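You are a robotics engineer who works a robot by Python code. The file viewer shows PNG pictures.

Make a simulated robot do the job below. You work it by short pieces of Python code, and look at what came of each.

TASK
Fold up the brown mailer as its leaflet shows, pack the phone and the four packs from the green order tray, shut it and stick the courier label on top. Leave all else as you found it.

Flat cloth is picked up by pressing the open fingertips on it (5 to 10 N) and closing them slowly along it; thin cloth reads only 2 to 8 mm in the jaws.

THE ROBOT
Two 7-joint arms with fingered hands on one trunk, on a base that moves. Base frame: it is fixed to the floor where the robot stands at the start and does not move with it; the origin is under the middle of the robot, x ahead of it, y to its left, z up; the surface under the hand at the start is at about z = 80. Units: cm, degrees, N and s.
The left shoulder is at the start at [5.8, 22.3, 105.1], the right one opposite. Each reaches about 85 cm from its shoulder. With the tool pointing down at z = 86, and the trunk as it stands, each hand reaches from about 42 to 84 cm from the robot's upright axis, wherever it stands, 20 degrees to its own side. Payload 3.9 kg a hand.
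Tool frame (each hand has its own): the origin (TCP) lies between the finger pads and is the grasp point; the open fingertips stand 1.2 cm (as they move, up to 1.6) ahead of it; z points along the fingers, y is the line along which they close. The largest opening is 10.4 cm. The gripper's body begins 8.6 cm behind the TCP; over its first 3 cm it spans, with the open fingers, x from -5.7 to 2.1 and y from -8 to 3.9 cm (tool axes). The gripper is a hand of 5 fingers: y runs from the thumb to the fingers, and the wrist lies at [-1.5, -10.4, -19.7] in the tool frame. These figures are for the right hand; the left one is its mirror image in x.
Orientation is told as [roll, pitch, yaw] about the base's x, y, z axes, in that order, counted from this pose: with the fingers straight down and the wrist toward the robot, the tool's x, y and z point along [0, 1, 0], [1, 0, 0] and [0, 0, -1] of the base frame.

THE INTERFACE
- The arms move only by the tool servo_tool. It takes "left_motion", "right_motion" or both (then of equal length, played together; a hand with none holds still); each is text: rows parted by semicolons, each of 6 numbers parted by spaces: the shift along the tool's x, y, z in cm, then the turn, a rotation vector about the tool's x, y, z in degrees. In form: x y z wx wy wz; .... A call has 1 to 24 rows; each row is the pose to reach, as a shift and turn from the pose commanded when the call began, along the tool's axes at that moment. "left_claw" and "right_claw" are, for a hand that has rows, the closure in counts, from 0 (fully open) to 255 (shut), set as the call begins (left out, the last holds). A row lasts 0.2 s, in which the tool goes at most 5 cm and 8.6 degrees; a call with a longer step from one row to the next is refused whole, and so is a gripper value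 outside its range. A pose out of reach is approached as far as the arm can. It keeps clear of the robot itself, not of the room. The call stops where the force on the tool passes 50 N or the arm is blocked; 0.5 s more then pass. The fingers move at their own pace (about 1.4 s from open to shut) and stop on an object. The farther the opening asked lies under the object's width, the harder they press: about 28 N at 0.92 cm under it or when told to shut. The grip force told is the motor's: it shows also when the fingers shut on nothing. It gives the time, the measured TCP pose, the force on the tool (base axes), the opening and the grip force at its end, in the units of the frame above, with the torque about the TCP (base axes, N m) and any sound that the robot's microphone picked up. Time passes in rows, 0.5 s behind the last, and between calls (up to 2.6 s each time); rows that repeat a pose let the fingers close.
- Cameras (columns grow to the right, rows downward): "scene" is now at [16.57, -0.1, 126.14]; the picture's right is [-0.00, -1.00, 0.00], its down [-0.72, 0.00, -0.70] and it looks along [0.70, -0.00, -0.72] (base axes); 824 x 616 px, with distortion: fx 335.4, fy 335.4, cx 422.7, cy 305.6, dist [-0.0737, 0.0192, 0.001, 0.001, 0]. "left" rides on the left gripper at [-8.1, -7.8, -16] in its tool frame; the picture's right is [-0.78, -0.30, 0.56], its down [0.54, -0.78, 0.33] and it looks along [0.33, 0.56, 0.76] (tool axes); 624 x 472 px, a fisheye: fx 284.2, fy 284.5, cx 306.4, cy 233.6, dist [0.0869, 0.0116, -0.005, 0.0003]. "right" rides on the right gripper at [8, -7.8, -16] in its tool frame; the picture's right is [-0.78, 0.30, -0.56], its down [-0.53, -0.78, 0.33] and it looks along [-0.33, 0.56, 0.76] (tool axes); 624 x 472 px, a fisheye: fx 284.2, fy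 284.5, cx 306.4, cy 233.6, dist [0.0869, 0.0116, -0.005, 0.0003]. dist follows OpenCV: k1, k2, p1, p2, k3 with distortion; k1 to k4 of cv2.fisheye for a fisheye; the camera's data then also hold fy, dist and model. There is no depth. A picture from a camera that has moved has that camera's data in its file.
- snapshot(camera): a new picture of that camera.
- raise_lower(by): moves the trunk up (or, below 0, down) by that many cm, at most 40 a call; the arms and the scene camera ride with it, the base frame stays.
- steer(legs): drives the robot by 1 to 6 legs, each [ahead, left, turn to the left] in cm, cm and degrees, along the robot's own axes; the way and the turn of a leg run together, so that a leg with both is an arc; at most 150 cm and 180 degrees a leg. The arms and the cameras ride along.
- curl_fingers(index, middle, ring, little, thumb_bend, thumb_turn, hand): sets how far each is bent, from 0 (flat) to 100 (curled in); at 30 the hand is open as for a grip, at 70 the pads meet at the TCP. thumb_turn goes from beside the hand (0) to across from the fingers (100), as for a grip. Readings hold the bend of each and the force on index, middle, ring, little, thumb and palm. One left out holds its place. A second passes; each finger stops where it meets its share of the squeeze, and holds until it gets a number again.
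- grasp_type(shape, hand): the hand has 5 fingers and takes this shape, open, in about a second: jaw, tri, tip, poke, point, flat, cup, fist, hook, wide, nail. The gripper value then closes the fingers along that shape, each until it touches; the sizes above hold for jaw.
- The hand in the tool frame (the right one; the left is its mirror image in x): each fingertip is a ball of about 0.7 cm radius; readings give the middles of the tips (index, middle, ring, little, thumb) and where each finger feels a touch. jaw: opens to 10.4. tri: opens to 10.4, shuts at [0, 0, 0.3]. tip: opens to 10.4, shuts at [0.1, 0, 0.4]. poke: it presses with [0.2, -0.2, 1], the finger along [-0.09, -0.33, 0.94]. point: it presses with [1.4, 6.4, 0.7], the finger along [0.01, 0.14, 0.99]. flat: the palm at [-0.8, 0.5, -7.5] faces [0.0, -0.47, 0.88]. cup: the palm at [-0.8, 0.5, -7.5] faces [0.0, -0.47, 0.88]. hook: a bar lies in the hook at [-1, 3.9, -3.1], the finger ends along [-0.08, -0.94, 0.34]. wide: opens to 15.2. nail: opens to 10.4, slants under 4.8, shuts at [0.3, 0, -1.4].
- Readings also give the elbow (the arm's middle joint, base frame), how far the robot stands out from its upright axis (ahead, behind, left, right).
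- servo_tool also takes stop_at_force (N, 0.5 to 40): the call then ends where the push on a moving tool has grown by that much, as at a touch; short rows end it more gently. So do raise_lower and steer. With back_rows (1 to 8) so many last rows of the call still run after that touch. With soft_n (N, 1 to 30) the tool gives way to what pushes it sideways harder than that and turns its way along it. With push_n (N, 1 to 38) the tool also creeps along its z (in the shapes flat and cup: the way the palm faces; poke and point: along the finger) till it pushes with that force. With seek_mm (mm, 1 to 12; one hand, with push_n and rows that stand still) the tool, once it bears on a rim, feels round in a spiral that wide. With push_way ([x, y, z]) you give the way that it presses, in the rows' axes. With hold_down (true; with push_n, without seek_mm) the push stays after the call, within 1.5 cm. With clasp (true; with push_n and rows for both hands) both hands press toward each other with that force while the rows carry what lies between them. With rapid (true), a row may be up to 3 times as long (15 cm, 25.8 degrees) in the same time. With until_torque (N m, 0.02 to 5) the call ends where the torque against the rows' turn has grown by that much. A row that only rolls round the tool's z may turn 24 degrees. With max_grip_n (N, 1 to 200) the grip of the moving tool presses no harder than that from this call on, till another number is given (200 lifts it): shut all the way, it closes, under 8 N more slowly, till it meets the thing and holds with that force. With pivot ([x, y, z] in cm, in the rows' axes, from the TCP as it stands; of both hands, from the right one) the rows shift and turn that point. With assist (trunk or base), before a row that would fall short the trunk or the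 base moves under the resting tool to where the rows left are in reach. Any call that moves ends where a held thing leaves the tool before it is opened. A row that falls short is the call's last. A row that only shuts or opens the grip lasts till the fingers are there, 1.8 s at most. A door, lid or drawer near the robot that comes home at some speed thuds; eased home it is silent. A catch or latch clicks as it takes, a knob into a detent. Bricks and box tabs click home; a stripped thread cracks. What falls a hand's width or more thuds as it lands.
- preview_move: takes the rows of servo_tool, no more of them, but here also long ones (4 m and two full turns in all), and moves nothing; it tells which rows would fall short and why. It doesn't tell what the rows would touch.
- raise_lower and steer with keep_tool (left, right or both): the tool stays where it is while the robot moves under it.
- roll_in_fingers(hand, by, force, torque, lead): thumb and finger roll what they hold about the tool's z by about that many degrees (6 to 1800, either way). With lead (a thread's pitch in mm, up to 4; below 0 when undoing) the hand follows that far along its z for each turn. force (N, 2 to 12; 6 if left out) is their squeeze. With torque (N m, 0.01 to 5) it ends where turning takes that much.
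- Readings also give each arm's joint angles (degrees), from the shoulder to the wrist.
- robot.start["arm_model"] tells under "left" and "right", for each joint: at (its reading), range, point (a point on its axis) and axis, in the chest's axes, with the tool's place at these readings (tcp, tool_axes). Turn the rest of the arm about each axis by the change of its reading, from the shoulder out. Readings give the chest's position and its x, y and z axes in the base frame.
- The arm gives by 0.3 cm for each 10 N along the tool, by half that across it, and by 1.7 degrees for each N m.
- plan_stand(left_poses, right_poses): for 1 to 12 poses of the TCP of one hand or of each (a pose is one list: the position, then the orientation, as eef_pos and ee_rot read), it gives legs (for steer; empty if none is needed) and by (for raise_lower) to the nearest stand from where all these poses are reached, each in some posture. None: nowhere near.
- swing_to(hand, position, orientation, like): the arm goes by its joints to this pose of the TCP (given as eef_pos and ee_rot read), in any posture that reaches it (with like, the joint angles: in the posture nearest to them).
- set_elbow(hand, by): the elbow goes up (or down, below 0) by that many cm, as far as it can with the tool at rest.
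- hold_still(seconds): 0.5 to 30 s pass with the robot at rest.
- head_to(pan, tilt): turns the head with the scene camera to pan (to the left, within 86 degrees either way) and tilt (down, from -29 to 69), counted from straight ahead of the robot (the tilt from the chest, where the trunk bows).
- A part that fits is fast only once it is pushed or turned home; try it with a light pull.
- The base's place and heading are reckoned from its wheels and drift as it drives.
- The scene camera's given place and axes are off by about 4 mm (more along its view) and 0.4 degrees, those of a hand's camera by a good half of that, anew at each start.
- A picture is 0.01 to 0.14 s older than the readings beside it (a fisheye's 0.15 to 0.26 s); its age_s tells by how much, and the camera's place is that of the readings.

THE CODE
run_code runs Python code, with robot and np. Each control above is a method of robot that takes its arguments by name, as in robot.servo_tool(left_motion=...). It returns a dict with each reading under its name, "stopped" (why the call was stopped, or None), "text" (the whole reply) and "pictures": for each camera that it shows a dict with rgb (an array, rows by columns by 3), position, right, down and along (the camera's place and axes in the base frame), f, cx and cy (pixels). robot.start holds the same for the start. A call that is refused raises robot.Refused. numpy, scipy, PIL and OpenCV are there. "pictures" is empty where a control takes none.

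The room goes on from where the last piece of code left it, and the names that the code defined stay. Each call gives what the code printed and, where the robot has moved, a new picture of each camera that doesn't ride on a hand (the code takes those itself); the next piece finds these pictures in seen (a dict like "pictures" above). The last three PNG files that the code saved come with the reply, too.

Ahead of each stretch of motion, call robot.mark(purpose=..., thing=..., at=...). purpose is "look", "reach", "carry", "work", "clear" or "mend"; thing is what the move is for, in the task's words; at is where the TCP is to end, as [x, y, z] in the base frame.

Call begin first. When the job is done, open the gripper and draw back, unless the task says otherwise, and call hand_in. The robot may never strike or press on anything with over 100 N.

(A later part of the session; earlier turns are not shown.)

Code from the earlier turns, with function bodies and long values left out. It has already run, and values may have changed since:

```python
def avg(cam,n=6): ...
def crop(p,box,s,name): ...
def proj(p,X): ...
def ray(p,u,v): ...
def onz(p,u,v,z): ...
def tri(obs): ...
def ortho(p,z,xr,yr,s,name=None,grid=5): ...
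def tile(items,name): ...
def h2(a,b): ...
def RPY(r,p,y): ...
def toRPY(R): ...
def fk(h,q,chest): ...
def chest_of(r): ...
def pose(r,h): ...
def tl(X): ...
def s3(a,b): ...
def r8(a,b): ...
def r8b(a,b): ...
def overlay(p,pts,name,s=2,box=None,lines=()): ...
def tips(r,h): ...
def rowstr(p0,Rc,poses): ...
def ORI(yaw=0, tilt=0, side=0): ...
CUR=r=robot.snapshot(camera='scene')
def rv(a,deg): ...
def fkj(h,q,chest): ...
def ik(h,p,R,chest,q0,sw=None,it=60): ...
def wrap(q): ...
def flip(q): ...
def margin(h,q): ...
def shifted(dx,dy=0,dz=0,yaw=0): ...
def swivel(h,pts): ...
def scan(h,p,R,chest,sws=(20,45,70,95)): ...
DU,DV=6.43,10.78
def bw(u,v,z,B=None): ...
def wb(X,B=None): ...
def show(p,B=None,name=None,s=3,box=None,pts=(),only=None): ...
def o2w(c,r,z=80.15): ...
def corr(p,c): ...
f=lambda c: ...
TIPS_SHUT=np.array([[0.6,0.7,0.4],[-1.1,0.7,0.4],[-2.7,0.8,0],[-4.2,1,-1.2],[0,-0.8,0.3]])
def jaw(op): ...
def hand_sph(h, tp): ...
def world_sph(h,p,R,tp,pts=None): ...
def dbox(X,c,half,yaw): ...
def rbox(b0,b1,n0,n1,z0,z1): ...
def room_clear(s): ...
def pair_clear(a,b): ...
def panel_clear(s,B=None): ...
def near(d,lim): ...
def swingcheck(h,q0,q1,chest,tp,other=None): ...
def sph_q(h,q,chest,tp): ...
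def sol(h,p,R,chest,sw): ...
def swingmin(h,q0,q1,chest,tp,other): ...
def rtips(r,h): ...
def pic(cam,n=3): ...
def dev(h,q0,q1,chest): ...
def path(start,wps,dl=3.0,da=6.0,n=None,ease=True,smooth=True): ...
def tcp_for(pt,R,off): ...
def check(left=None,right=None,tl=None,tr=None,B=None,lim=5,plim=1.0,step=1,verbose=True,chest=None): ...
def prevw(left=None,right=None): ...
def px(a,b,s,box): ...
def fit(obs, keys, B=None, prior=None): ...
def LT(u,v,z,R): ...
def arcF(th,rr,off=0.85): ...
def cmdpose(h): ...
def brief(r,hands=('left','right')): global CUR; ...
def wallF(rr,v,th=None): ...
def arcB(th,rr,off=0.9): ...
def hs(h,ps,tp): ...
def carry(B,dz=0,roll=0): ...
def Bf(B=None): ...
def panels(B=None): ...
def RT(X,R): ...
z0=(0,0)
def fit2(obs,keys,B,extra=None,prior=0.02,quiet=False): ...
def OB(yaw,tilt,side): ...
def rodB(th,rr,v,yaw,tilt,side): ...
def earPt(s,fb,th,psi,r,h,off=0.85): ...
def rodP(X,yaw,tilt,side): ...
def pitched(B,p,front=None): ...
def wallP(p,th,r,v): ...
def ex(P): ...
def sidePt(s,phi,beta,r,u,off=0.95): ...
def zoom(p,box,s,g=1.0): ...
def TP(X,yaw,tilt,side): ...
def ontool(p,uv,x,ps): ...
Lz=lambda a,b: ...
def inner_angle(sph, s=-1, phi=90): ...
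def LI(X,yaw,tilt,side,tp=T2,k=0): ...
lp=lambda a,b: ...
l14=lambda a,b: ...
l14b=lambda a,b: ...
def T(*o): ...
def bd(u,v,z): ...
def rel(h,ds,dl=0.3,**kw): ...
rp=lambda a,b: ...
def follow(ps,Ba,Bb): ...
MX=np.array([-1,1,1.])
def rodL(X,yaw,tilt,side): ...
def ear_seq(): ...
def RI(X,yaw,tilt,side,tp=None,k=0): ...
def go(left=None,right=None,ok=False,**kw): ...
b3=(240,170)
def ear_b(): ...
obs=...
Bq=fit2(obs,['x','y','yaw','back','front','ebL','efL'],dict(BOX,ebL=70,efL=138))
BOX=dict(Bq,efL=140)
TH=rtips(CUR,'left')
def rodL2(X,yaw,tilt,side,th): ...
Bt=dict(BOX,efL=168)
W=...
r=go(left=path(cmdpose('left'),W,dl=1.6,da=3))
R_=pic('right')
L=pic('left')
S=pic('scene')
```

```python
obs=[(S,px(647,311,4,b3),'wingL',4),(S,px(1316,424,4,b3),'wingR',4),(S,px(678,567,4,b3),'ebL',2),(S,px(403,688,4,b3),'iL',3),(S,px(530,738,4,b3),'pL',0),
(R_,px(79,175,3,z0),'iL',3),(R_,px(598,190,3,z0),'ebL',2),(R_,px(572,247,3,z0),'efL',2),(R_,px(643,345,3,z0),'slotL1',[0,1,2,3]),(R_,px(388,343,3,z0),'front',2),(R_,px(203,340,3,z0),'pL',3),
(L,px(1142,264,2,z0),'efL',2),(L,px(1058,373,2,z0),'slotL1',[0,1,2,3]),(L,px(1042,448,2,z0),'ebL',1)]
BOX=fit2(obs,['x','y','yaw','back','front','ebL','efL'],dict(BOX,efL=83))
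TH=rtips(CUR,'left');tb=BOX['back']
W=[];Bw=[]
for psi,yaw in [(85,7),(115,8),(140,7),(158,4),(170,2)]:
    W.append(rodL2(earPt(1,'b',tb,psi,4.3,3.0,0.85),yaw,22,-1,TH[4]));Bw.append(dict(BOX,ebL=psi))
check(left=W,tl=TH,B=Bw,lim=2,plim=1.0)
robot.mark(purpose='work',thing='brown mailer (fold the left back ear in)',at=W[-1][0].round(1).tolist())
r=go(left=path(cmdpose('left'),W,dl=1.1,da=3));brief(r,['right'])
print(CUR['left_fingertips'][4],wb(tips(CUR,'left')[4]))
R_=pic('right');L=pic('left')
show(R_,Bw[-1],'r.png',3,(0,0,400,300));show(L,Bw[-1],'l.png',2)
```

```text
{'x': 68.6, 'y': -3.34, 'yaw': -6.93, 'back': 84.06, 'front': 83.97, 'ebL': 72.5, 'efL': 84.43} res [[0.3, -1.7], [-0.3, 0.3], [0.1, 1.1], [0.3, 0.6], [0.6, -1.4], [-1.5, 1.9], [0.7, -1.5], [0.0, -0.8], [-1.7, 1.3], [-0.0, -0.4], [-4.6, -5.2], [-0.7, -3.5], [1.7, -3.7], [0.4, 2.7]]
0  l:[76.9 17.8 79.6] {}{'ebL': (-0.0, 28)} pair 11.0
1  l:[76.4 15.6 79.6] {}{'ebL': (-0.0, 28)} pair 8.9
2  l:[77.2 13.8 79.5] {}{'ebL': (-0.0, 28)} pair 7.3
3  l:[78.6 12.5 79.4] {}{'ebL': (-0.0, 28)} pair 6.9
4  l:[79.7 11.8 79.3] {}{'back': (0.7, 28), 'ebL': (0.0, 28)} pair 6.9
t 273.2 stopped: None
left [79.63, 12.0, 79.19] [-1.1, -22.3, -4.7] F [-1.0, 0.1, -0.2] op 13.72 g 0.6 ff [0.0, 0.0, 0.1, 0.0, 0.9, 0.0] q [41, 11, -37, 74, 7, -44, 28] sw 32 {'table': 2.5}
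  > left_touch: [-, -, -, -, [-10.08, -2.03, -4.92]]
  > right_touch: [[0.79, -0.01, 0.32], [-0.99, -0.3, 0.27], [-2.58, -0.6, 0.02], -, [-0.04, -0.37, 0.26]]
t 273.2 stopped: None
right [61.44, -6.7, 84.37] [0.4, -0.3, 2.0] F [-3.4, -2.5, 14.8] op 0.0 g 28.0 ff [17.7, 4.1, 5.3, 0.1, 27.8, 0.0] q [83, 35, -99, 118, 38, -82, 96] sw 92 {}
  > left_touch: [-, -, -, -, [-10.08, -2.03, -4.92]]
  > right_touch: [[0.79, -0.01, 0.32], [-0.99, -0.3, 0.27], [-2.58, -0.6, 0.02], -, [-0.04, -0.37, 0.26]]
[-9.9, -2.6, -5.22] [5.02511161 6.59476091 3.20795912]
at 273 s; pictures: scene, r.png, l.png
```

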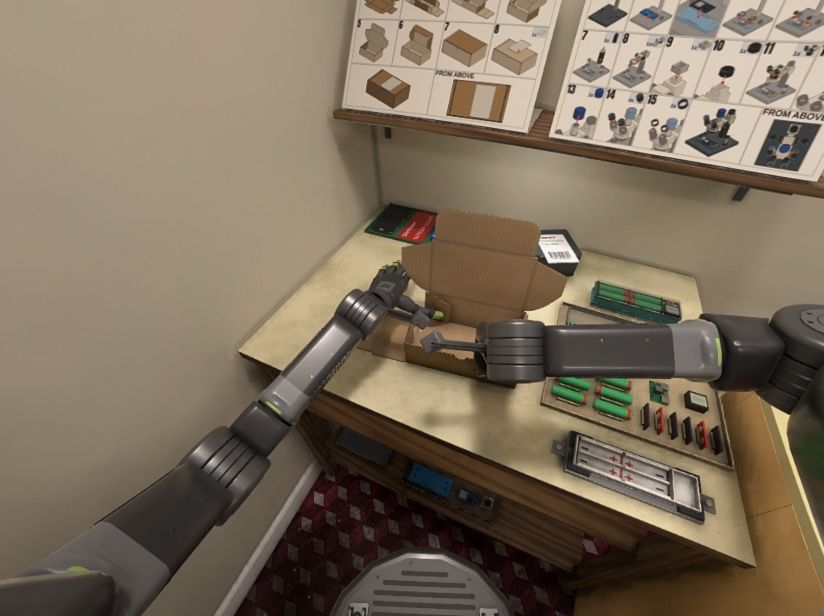

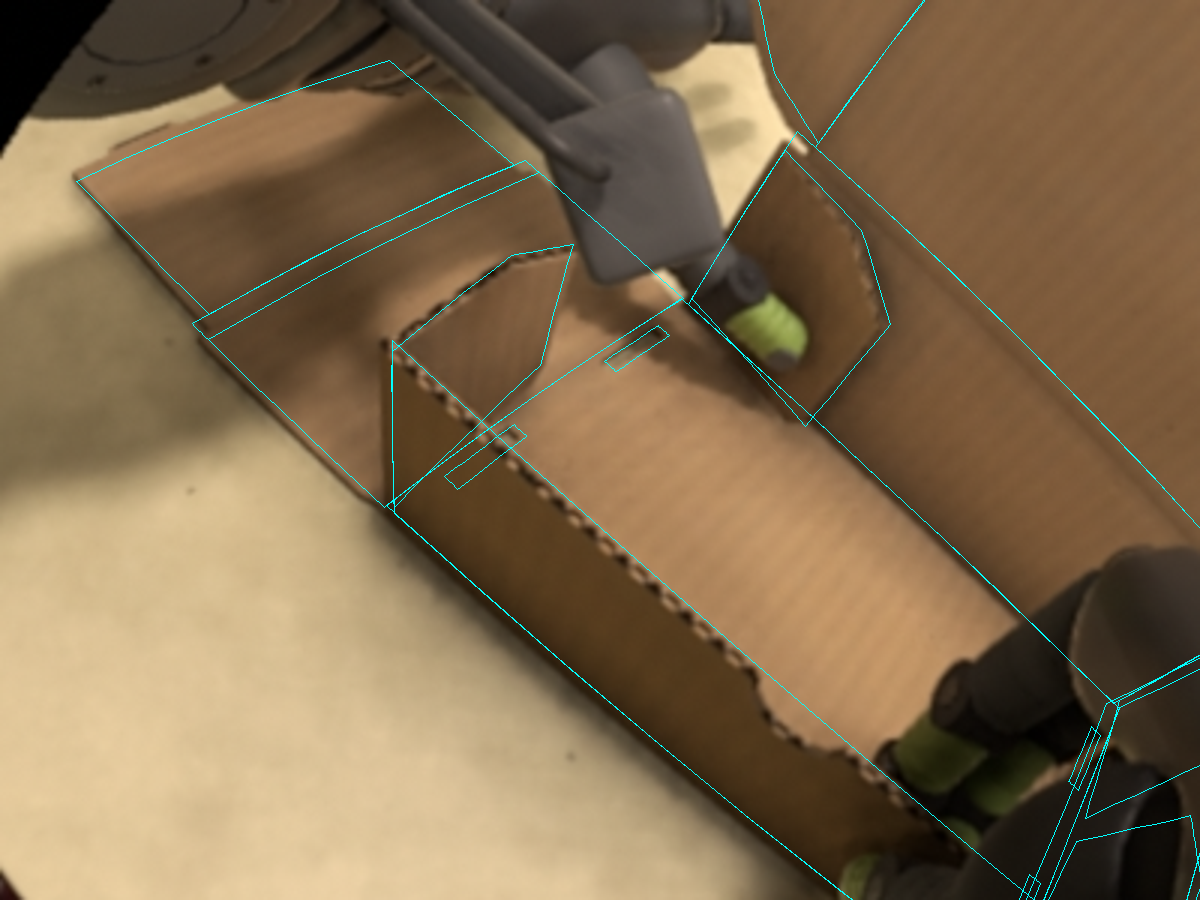

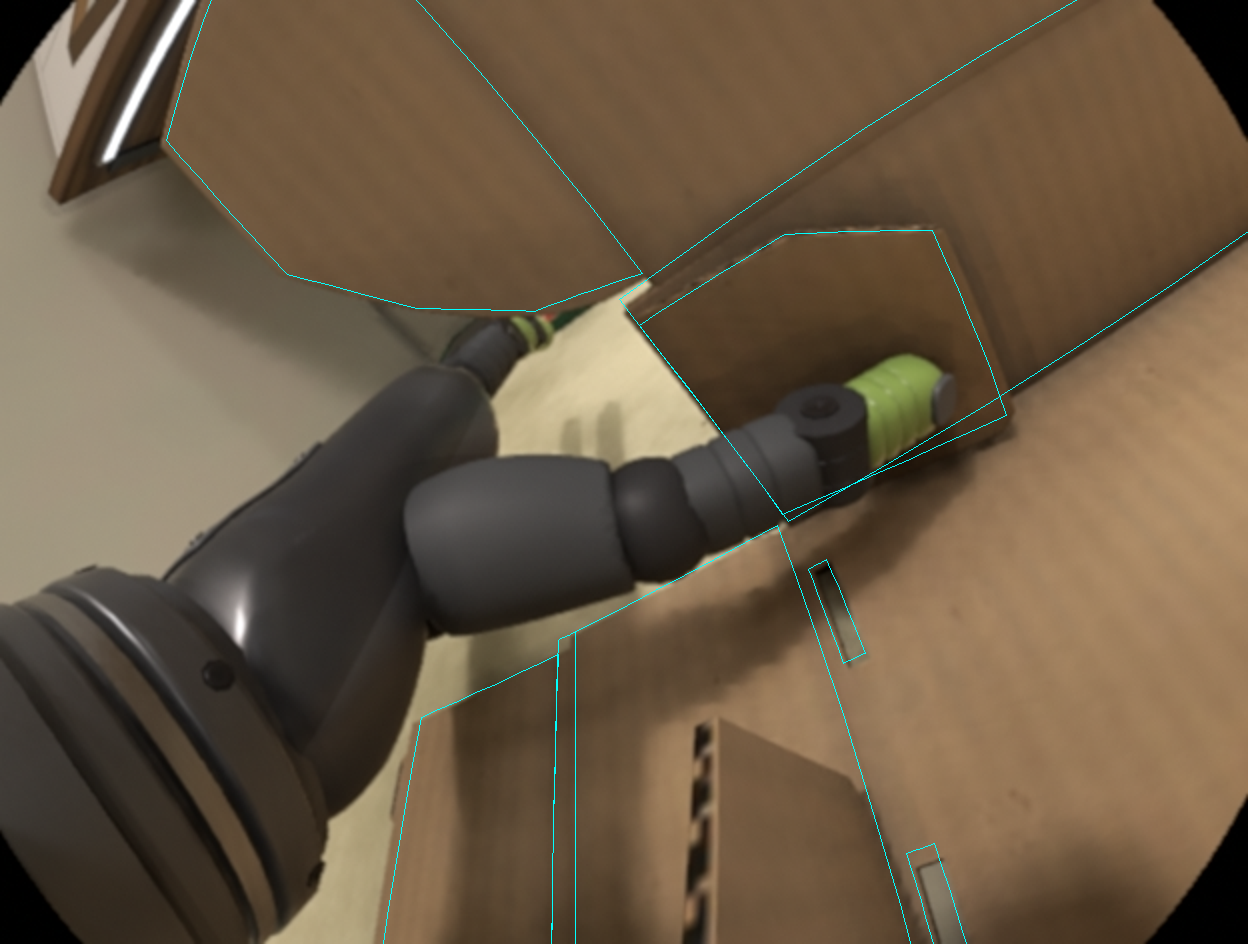

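```python
BOX.update(ebL=83)
def rL(X,yaw,tilt,side): return rodL2(X,yaw,tilt,side,TH[4])
W=[rL((3.2,8.6,3.3),4,22,-1),rL((2.3,12.0,3.5),3,22,-1),rL((-1,16.5,4.0),0,20,1),rL((-6,20.5,3.6),-3,18,3),rL((-8.2,22,2.3),-4,18,4)]
check(left=W,tl=TH,lim=3,plim=1.0)
pr,Rr=pose(CUR,'right');q=wb(pr);rr=np.hypot(q[0]+DU,q[2]-.15);vv=q[1];th0=np.degrees(np.arctan2(q[2]-.15,-DU-q[0]));print(q,rr,th0)
dv=bd(0,1,0)
Rw=[(wallP(p,th0,rr,vv),rv(dv,t)@Rr) for p,t in [(7,4),(14,9),(21,14)]]
print([toRPY(w[1]) for w in Rw])
Bp=pitched(BOX,21)
We=[rL((-6,22.2,1.9),-2,18,4),rL((-3.2,22.2,1.8),0,18,4)]
check(left=[W[-1]]+We,right=[Rw[-1]]*3,tl=TH,tr=TIPS_SHUT,B=Bp,lim=3,plim=1.0)
```

```text
0  l:[77.7 14.4 79.3] {'table': 2.5}{'ebL': (-0.6, 30)} pair 8.8
1  l:[77.3 17.8 79.5] {'table': 2.8}{'ebL': (0.1, 28)} pair 11.5
2  l:[74.9 22.6 80.2] {}{} pair 13.2
3  l:[70.6 27.1 80. ] {'table': 2.8}{} pair 16.0
4  l:[68.8 28.8 78.8] {'table': 1.5}{} pair 17.8
[-6.70228493 -4.19935432  4.37      ] 4.228775128104801 86.3082507434793
[array([1.02168061, 3.65145507, 2.01819067]), array([1.80723691, 8.59010954, 2.10202955]), array([ 2.61356801, 13.52713128,  2.25684062])]
0  l:[68.8 28.8 78.8] {'table': 1.5}{} r:[63.8 -7.  88.8] {}{'front': (-0.2, 28)} pair 22.3
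1  l:[70.6 29.  78.4] {'table': 1.2}{'iL': (0.9, 31)} r:[63.8 -7.  88.8] {}{'front': (-0.2, 28)} pair 21.9
2  l:[73.1 28.8 78.3] {'table': 1.0}{'iL': (-0.4, 31)} r:[63.8 -7.  88.8] {}{'front': (-0.2, 28)} pair 21.2
at 273 s; pictures: none, as the robot has not moved
```

```python
def swcheck(h,ps,tp,sws=(30,45,55,65),chest=None):
    ch=chest or chest_of(CUR);q=np.array(CUR[h+'_joint angles']);out=[]
    for sw in sws:
        q1,e,pts=ik(h,ps[0],ps[1],ch,q,sw);out.append((sw,q1.round().astype(int).tolist(),near(room_clear(world_sph(h,*ps,tp,pts)),4)))
    for o in out: print('  ',o)
for w in [W[-1],rL((-8.2,21.5,2.3),4,16,4),rL((-7.8,21.5,2.3),8,14,3)]:
    print(w[0].round(1));swcheck('left',w,TH)
```

```text
[68.8 28.8 78.8]
   (30, [21, 25, -11, 95, 30, -53, -7], {'table': 1.5})
   (45, [25, 35, -23, 95, 31, -47, 6], {'table': 1.5})
   (55, [29, 41, -33, 95, 31, -43, 15], {'table': 1.5})
   (65, [35, 47, -44, 95, 30, -39, 25], {'wallL': 2.0, 'table': 1.5})
[67.2 29.  78.7]
   (30, [20, 24, -12, 100, 19, -57, 6], {'table': 1.5})
   (45, [24, 35, -25, 100, 20, -53, 20], {'table': 1.5})
   (55, [28, 41, -34, 100, 21, -51, 29], {'table': 1.5})
   (65, [35, 47, -45, 100, 20, -48, 39], {'wallL': 2.1, 'table': 1.5})
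[66.8 29.2 78.4]
   (30, [20, 24, -13, 100, 16, -60, 11], {'table': 1.5})
   (45, [24, 35, -25, 100, 18, -57, 24], {'table': 1.5})
   (55, [29, 41, -35, 100, 19, -54, 34], {'table': 1.5})
   (65, [36, 47, -46, 100, 20, -52, 43], {'wallL': 2.1, 'table': 1.5})
at 273 s; pictures: none, as the robot has not moved
```

```python
robot.mark(purpose='reach',thing='brown mailer (left side flap)',at=W[-1][0].round(1).tolist())
r=go(left=path(cmdpose('left'),W,dl=2.0,da=4))
robot.mark(purpose='work',thing='brown mailer (tip it to get under the left side flap)',at=Rw[-1][0].round(1).tolist())
r=go(right=path(cmdpose('right'),[(pr,Rr)]+Rw,dl=1.1,da=3.5,smooth=False));brief(r,['left'])
R_=pic('right');L=pic('left');S=pic('scene')
show(R_,Bp,'r.png',2);show(L,Bp,'l.png',2);show(S,Bp,'s.png',4,(240,170,660,470))
```

```text
t 276.6 stopped: None
left [69.02, 28.88, 78.78] [4.0, -18.0, -11.1] F [0.3, -0.5, -0.5] op 13.72 g 0.0 ff [0.0, 0.0, 0.0, 0.0, 0.1, 0.0] q [29, 41, -33, 96, 31, -43, 15] sw 55 {'table': 1.5}
  > right_touch: [[0.65, 0.07, 0.42], [-1.13, -0.19, 0.38], [-2.69, -0.59, -0.09], -, [-0.02, -0.38, 0.25]]
t 278.5 stopped: None
right [63.9, -7.24, 88.67] [2.2, 13.6, 2.5] F [0.5, -0.2, 0.6] op 0.0 g 27.8 ff [16.2, 4.0, 3.4, 0.1, 23.7, 0.0] q [88, 36, -91, 107, 62, -80, 80] sw 89 {}
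  > right_touch: [[0.58, 0.12, 0.4], [-0.91, -0.14, 0.38], [-2.64, -0.42, -0.06], -, [0.0, -0.31, 0.32]]
t 278.5 stopped: None
left [69.05, 28.79, 78.8] [3.9, -17.8, -10.9] F [0.3, 0.4, 0.7] op 13.72 g 0.1 ff [0.0, 0.0, 0.1, 0.0, 0.0, 0.0] q [29, 41, -33, 96, 31, -43, 16] sw 55 {'table': 1.6}
  > right_touch: [[0.58, 0.12, 0.4], [-0.91, -0.14, 0.38], [-2.64, -0.42, -0.06], -, [0.0, -0.31, 0.32]]
at 279 s; pictures: scene, r.png, l.png, s.png
```

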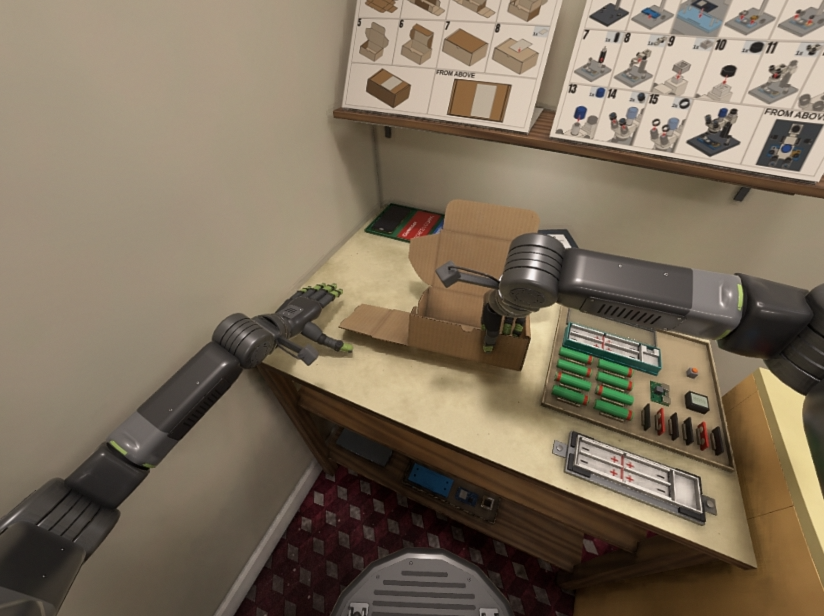

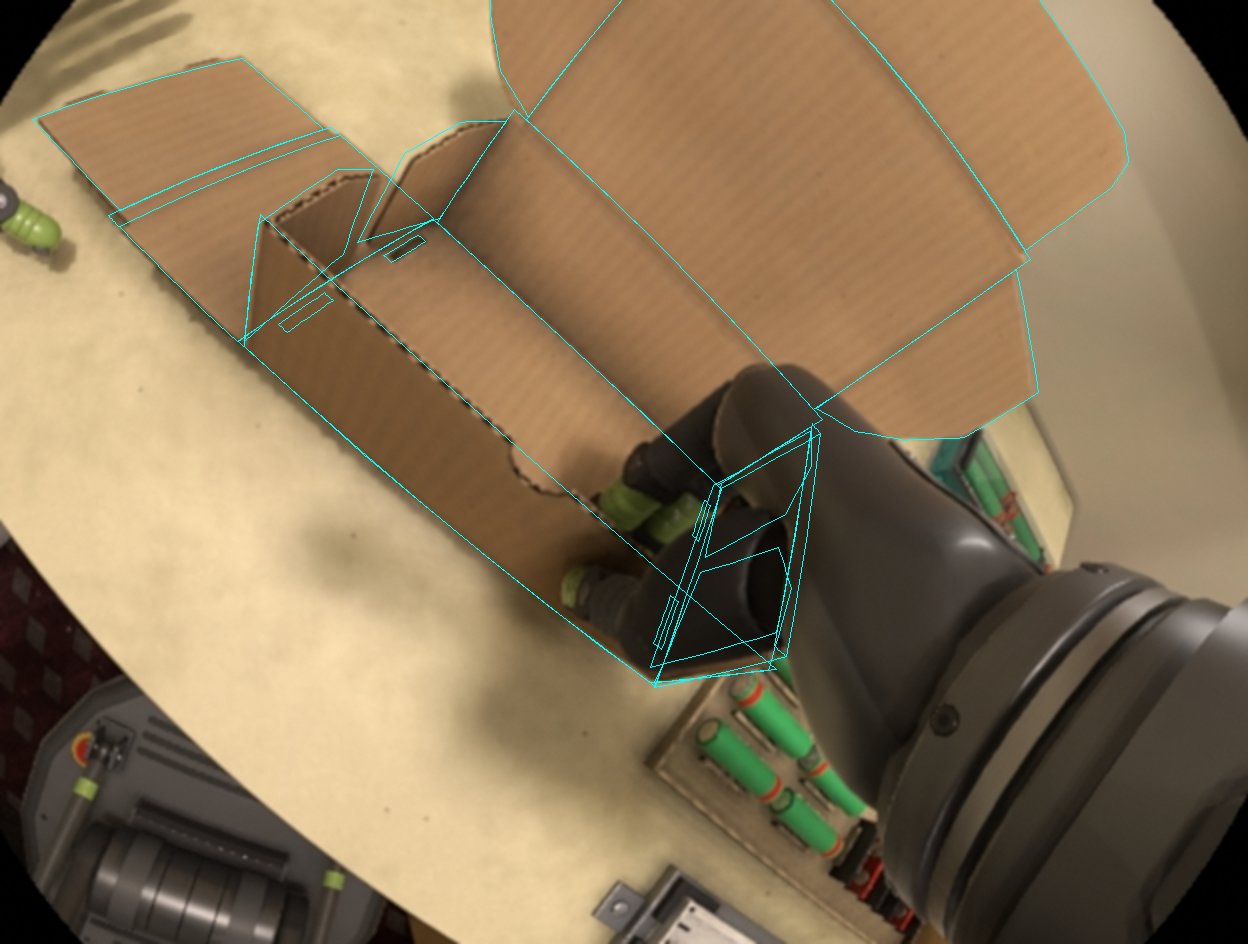

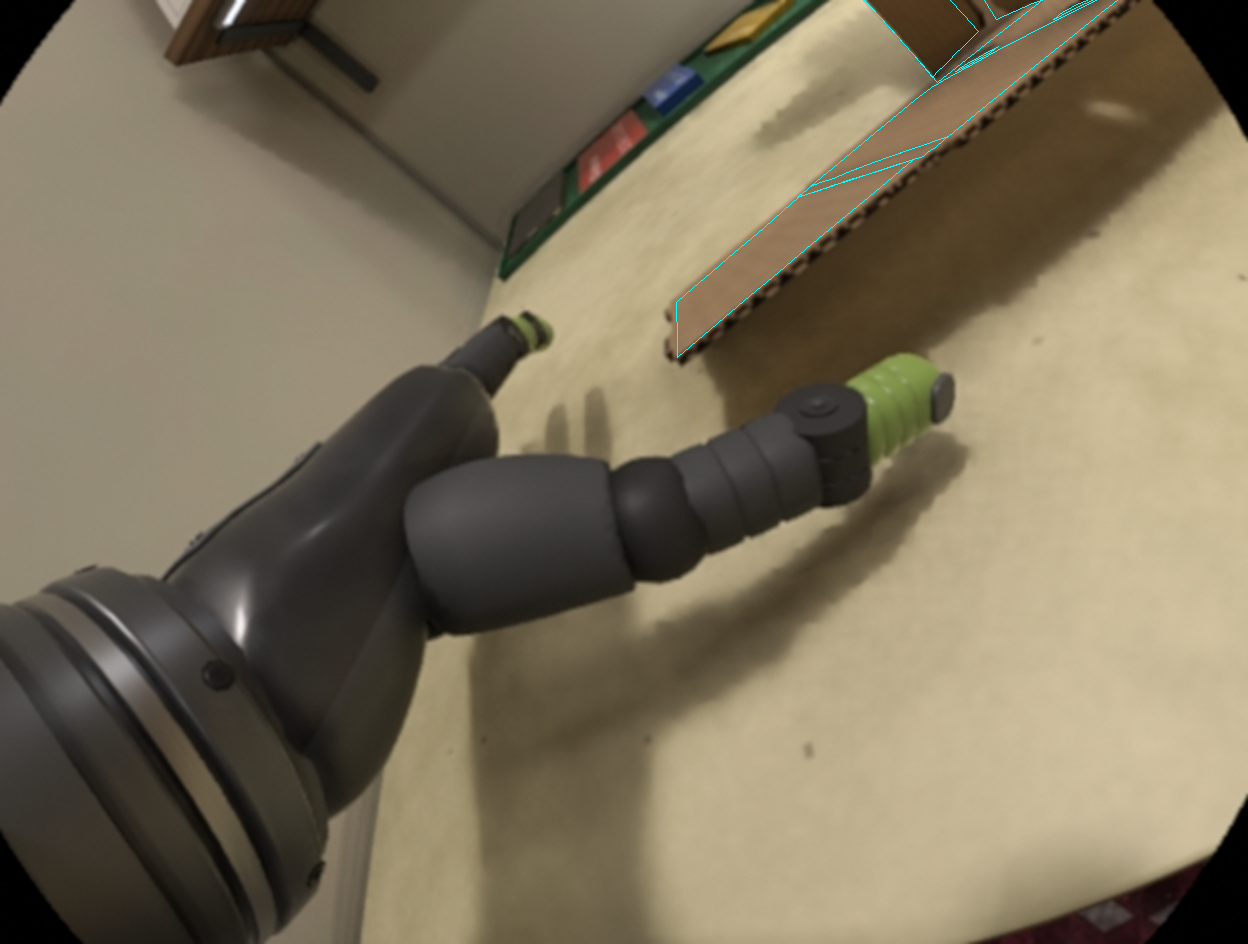

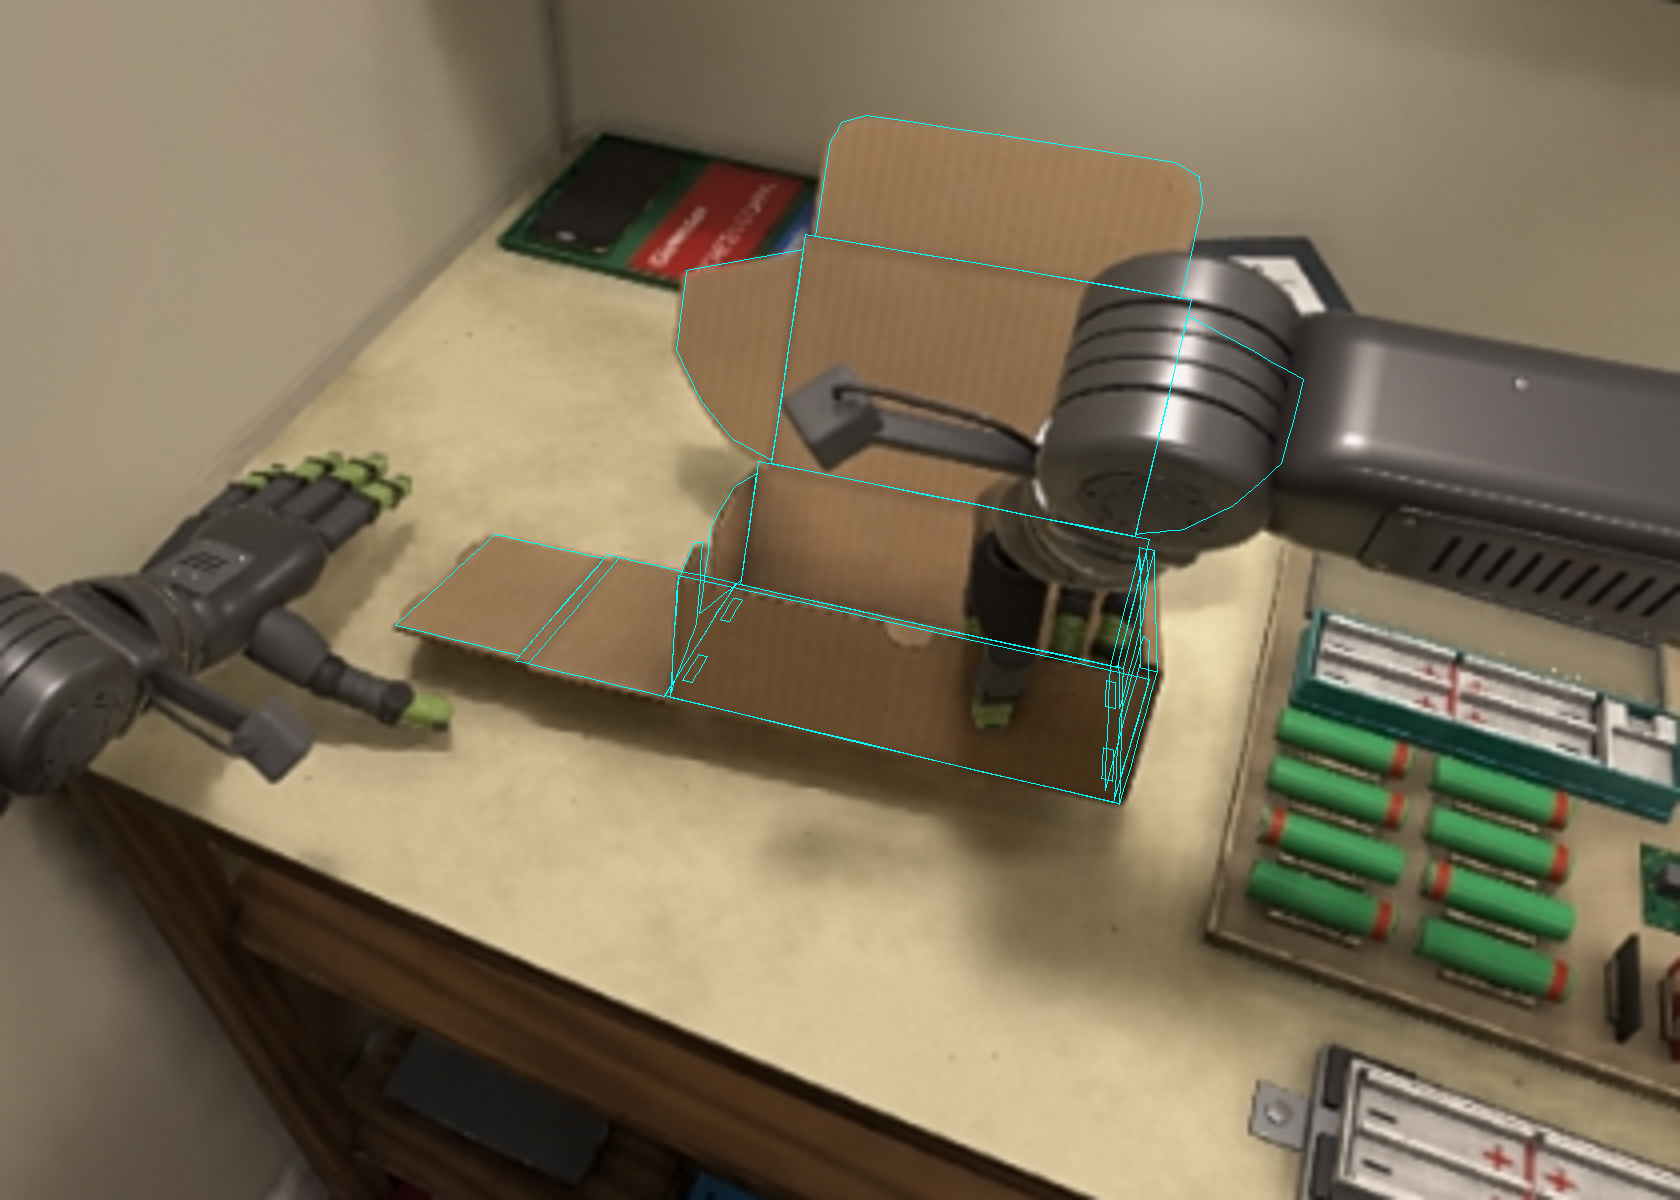

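```python
We=[rL((-6,22.2,1.9),-2,18,4),rL((-3.0,22.2,1.8),0,18,4)]
Lp=path(pose(CUR,'left'),We,dl=1.6,da=4)
Rd=path(pose(CUR,'right'),[Rw[1],Rw[0],(pr+[0,0,0.3],Rr)],dl=1.1,da=3.5,smooth=False)
Rp=[pose(CUR,'right')]*(len(Lp)-1)+Rd
robot.mark(purpose='work',thing='brown mailer (left side wall up)',at=We[-1][0].round(1).tolist())
r=go(left=Lp,right=Rp)
pp=pose(CUR,'right')
r=go(right=[pp]*4,keep=True,prev=False,push_n=18,hold_down=True,push_way=list(pp[1].T@[0,0,-1]));brief(r,['left'])
print(CUR['left_fingertips'][4],wb(tips(CUR,'left')[4]))
R_=pic('right');L=pic('left');S=pic('scene')
Bt=dict(BOX,sL=13)
show(R_,Bt,'r.png',2);show(L,Bt,'l.png',2);show(S,Bt,'s.png',4,(240,170,660,470))
```

```text
t 281.8 stopped: None
left [73.18, 28.85, 78.52] [4.0, -18.1, -6.8] F [0.1, 0.5, 0.0] op 13.72 g 0.5 ff [0.0, 0.0, 0.0, 0.1, 0.5, 0.0] q [34, 34, -33, 87, 26, -44, 16] sw 49 {'table': 1.3}
right [61.3, -6.7, 84.71] [0.4, -0.2, 1.8] F [0.2, -1.0, 0.7] op 0.0 g 28.3 ff [18.6, 4.6, 1.6, 0.0, 24.9, 0.0] q [83, 35, -99, 119, 38, -83, 96] sw 91 {}
  > left_touch: [-, -, -, -, [-6.73, -2.93, -7.58]]
  > right_touch: [[0.8, 0.08, 0.42], [-0.97, -0.16, 0.31], [-2.67, -0.43, -0.09], -, [0.01, -0.3, 0.16]]
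t 282.7 stopped: None
right [61.33, -6.62, 84.43] [0.5, -0.7, 1.9] F [-1.0, -0.9, 9.37] op 0.0 g 28.4 ff [20.4, 5.8, 1.5, 0.0, 27.8, 0.0] q [82, 35, -99, 118, 37, -83, 96] sw 91 {}
  > left_touch: [-, -, -, -, [-6.96, -2.75, -7.52]]
  > right_touch: [[0.75, 0.1, 0.36], [-0.85, -0.2, 0.32], [-2.61, -0.62, -0.08], -, [-0.03, -0.33, 0.25]]
t 282.7 stopped: None
left [73.03, 28.75, 78.6] [4.0, -18.1, -6.9] F [0.27, 0.07, -0.38] op 13.69 g 0.4 ff [0.0, 0.0, 0.1, 0.0, 0.6, 0.0] q [34, 34, -33, 87, 26, -44, 17] sw 49 {'table': 1.3}
  > left_touch: [-, -, -, -, [-6.96, -2.75, -7.52]]
  > right_touch: [[0.75, 0.1, 0.36], [-0.85, -0.2, 0.32], [-2.61, -0.62, -0.08], -, [-0.03, -0.33, 0.25]]
[-9.9, -2.6, -5.22] [-3.34344493 22.14802882  2.08543118]
at 283 s; pictures: scene, r.png, l.png, s.png
```

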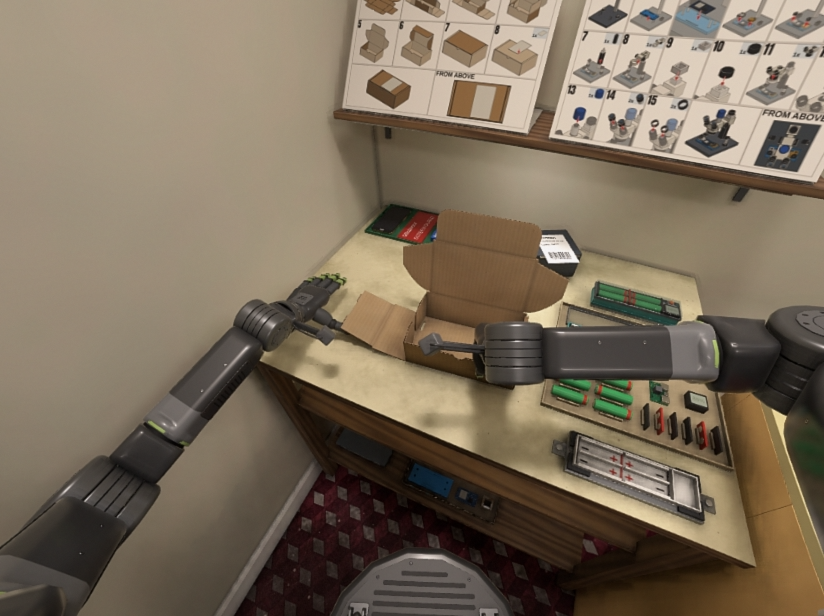

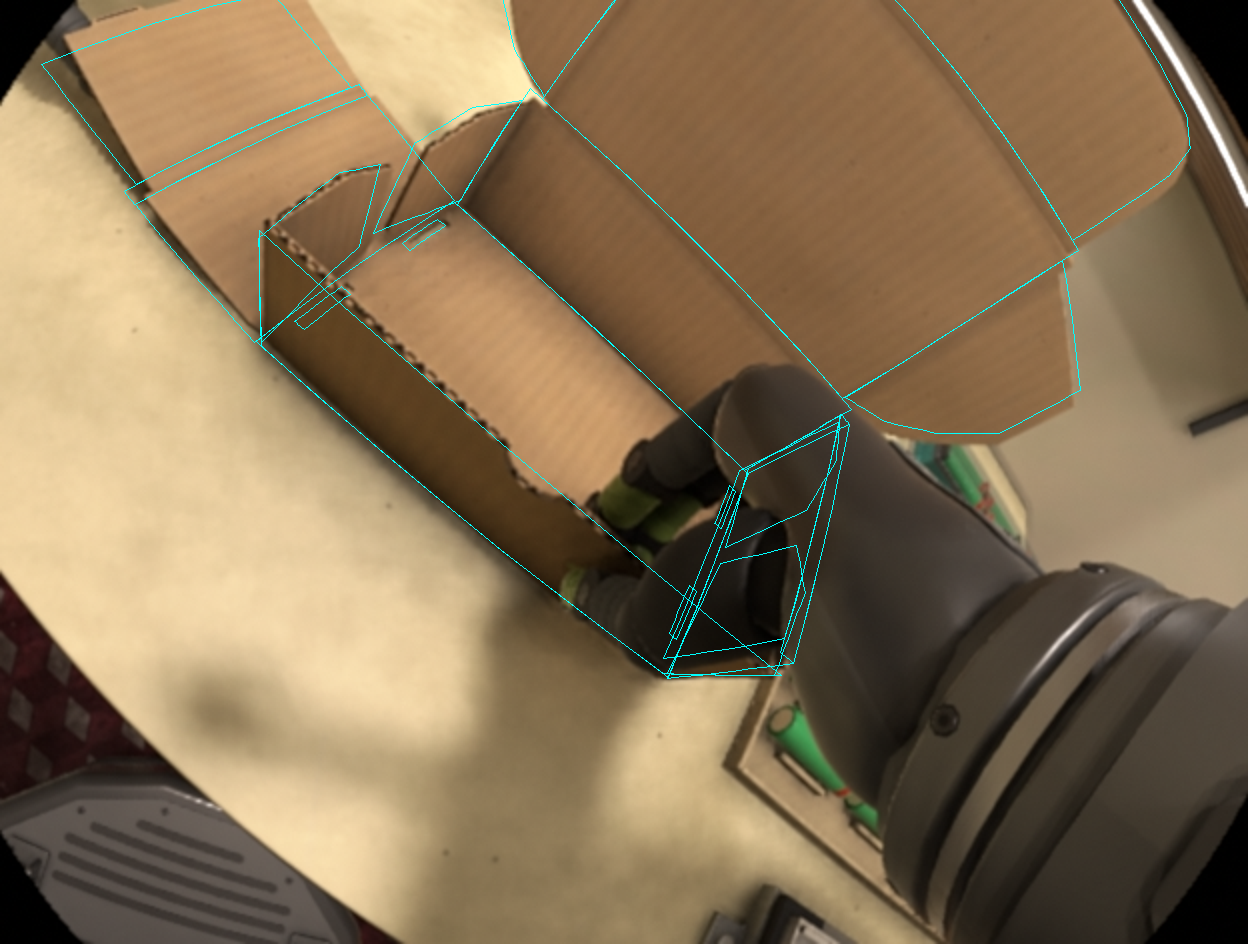

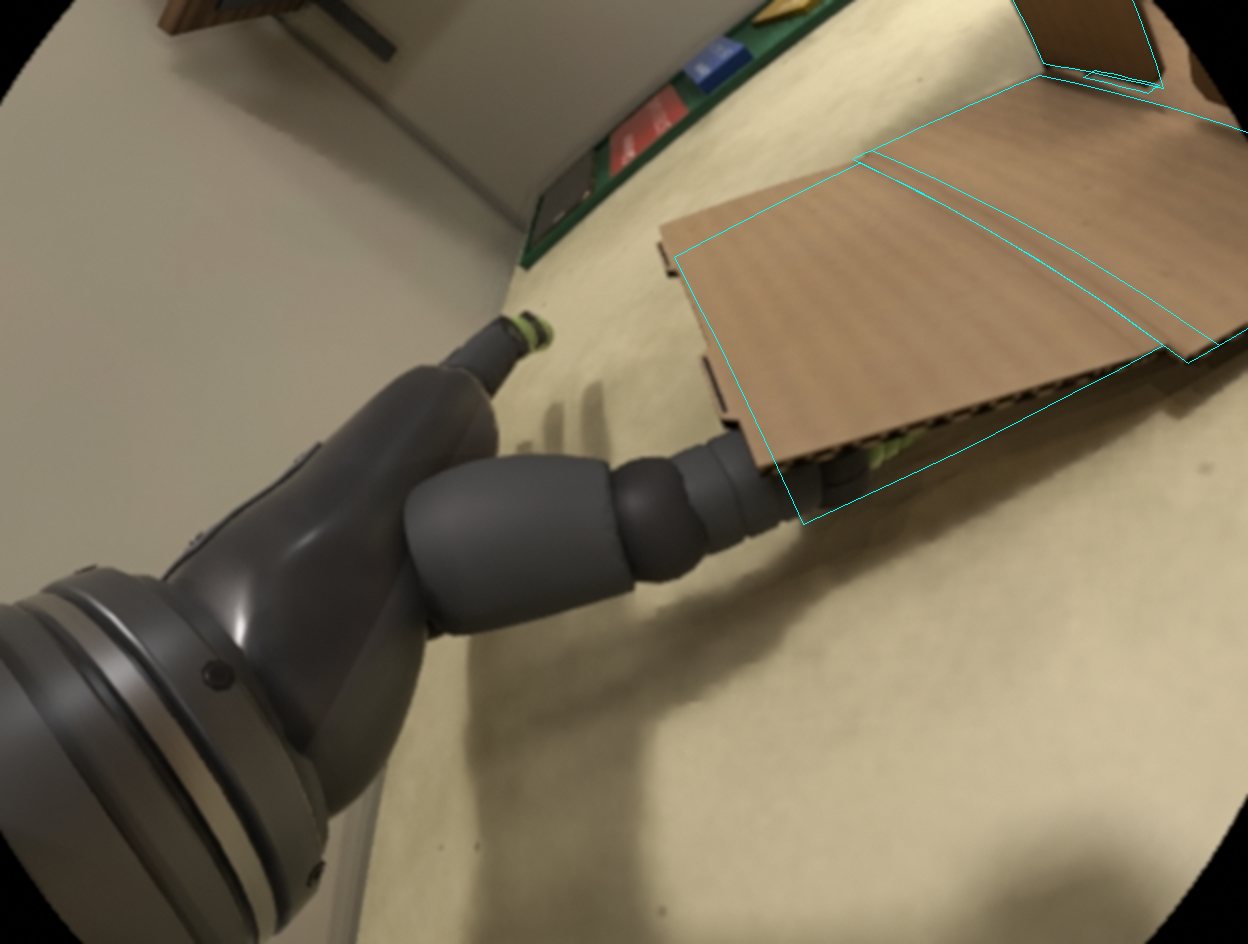

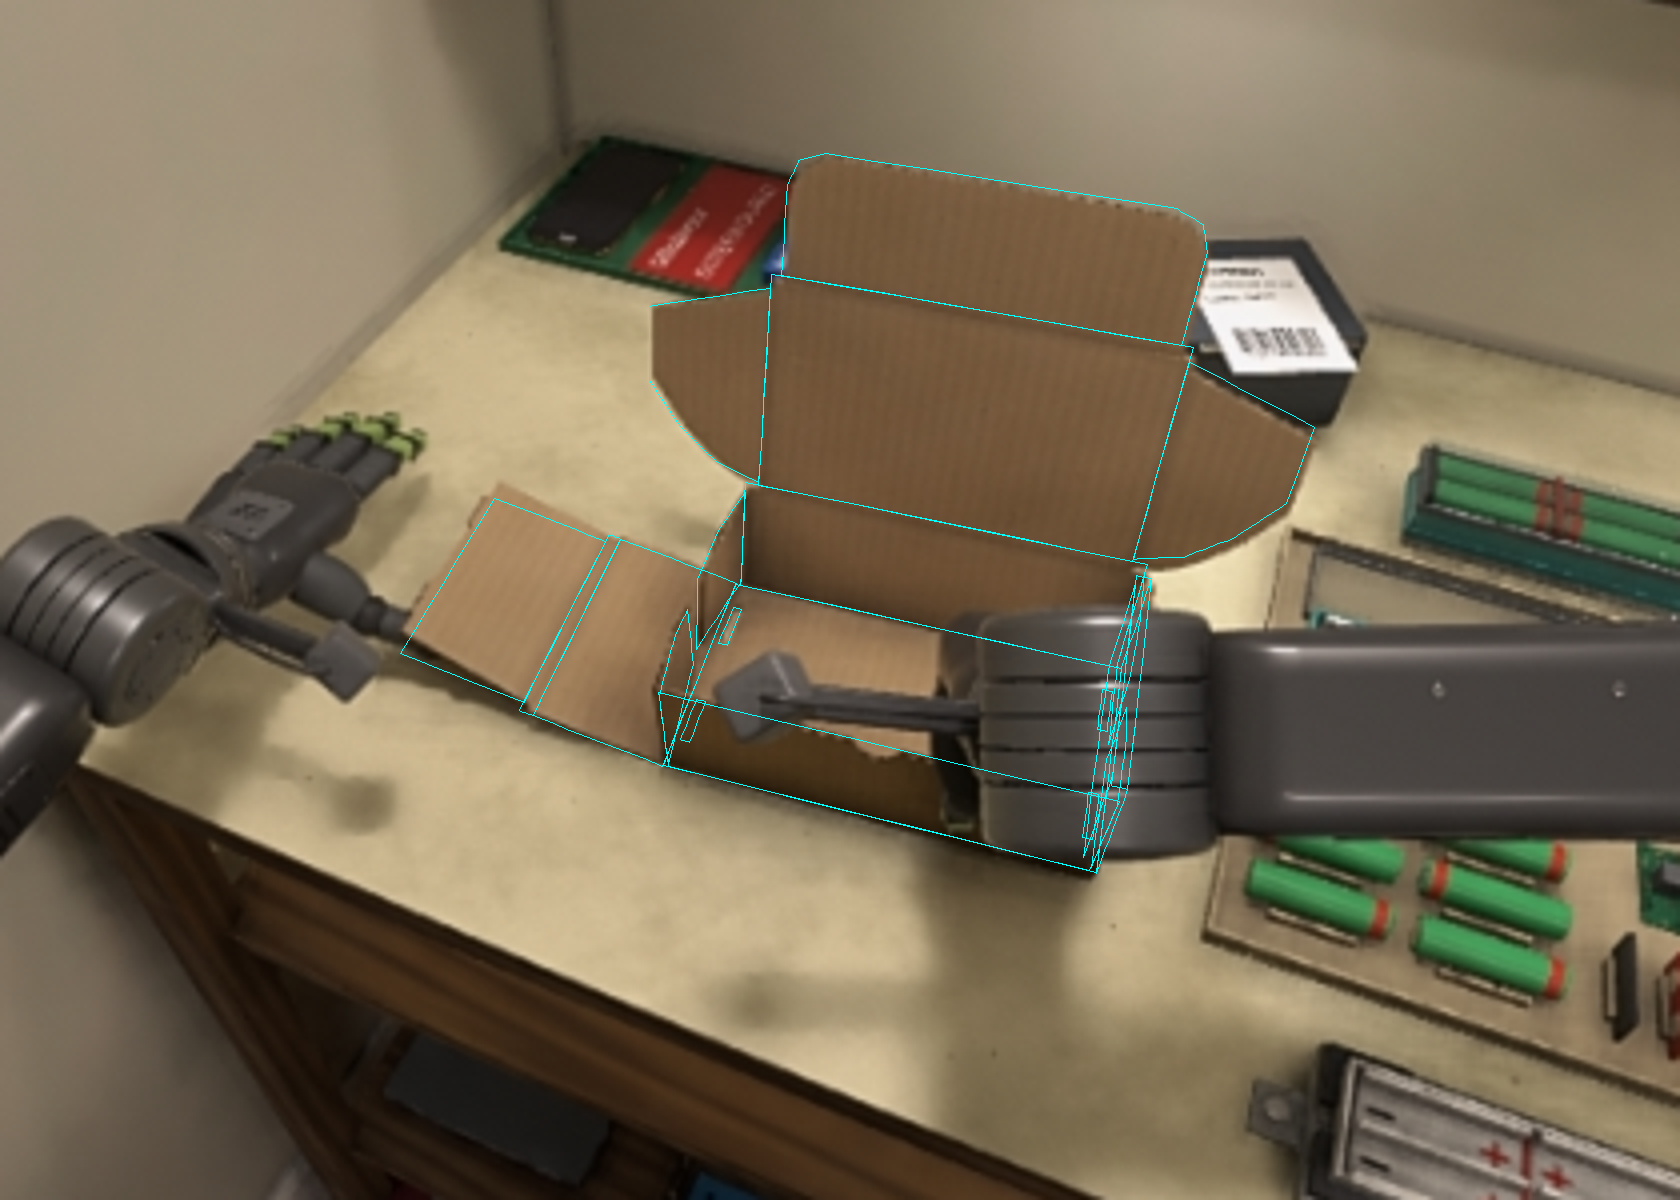

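```python
o=bw(0.1,-0.1,0);BOX.update(x=o[0],y=o[1],yaw=-7.3)
W=[];Bw=[]
for phi,be,r_,u,yaw,tilt,side in [(25,0,11.3,-2.8,3,18,1),(45,0,11,-2.3,8,17,0),(68,0,11,-2,11,16,0),(90,0,11.5,-2,12,16,0),(92,30,11.8,-2,12,16,0),(92,58,11.8,-2,12,16,0)]:
    W.append(rL(sidePt(1,phi,be,r_,u),yaw,tilt,side));Bw.append(dict(BOX,sL=phi,iL=be,ebL=max(83,min(phi+10,90)),efL=max(83,min(phi+10,90))))
check(left=W,tl=TH,B=Bw,lim=3,plim=1.5)
Lp=path(cmdpose('left'),W[:5],dl=1.3,da=4);print(len(Lp))
robot.mark(purpose='work',thing='brown mailer (left side wall up)',at=W[4][0].round(1).tolist())
r=go(left=Lp);brief(r,['right'])
print(CUR['left_fingertips'][4],wb(tips(CUR,'left')[4]))
R_=pic('right');L=pic('left');S=pic('scene')
Bt=Bw[4]
show(R_,Bt,'r.png',2);show(L,Bt,'l.png',2);show(S,Bt,'s.png',4,(240,170,660,470))
```

```text
0  l:[73.3 27.8 80.1] {}{'iL': (-0.2, 31)} pair 16.6
1  l:[72.7 25.9 83. ] {}{'iL': (0.1, 28)} pair 13.1
2  l:[71.9 22.6 85.7] {}{'iL': (0.1, 28)} pair 9.1
3  l:[71.2 18.6 87.4] {}{'iL': (0.1, 28)} pair 5.3
4  l:[70.8 15.7 87.4] {}{'iL': (-0.1, 28)} pair 3.0
5  l:[70.6 13.8 86.1] {}{'wingL': (1.4, 1), 'iL': (-0.2, 28)} pair 1.9
16
t 286.4 stopped: None
left [70.73, 15.62, 87.47] [-0.1, -16.1, 4.3] F [0.5, 1.9, 0.4] op 13.55 g 1.4 ff [0.1, 0.1, 0.0, 0.1, 2.5, 0.0] q [40, 20, -37, 104, 7, -77, 38] sw 37 {}
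  > left_touch: [-, -, -, -, [-10.49, -3.0, -4.58]]
  > right_touch: [[0.81, 0.15, 0.42], [-0.91, -0.2, 0.3], [-2.62, -0.48, -0.12], -, [0.09, -0.34, 0.28]]
t 286.4 stopped: None
right [61.3, -6.66, 84.43] [0.6, -0.7, 2.0] F [-4.1, -2.6, 17.5] op 0.0 g 27.8 ff [19.0, 6.6, 2.3, 0.1, 28.4, 0.0] q [83, 35, -99, 118, 37, -83, 96] sw 91 {}
  > left_touch: [-, -, -, -, [-10.49, -3.0, -4.58]]
  > right_touch: [[0.81, 0.15, 0.42], [-0.91, -0.2, 0.3], [-2.62, -0.48, -0.12], -, [0.09, -0.34, 0.28]]
[-9.75, -2.39, -5.06] [-2.0668566   8.88929417 11.68510263]
at 286 s; pictures: scene, r.png, l.png, s.png
```

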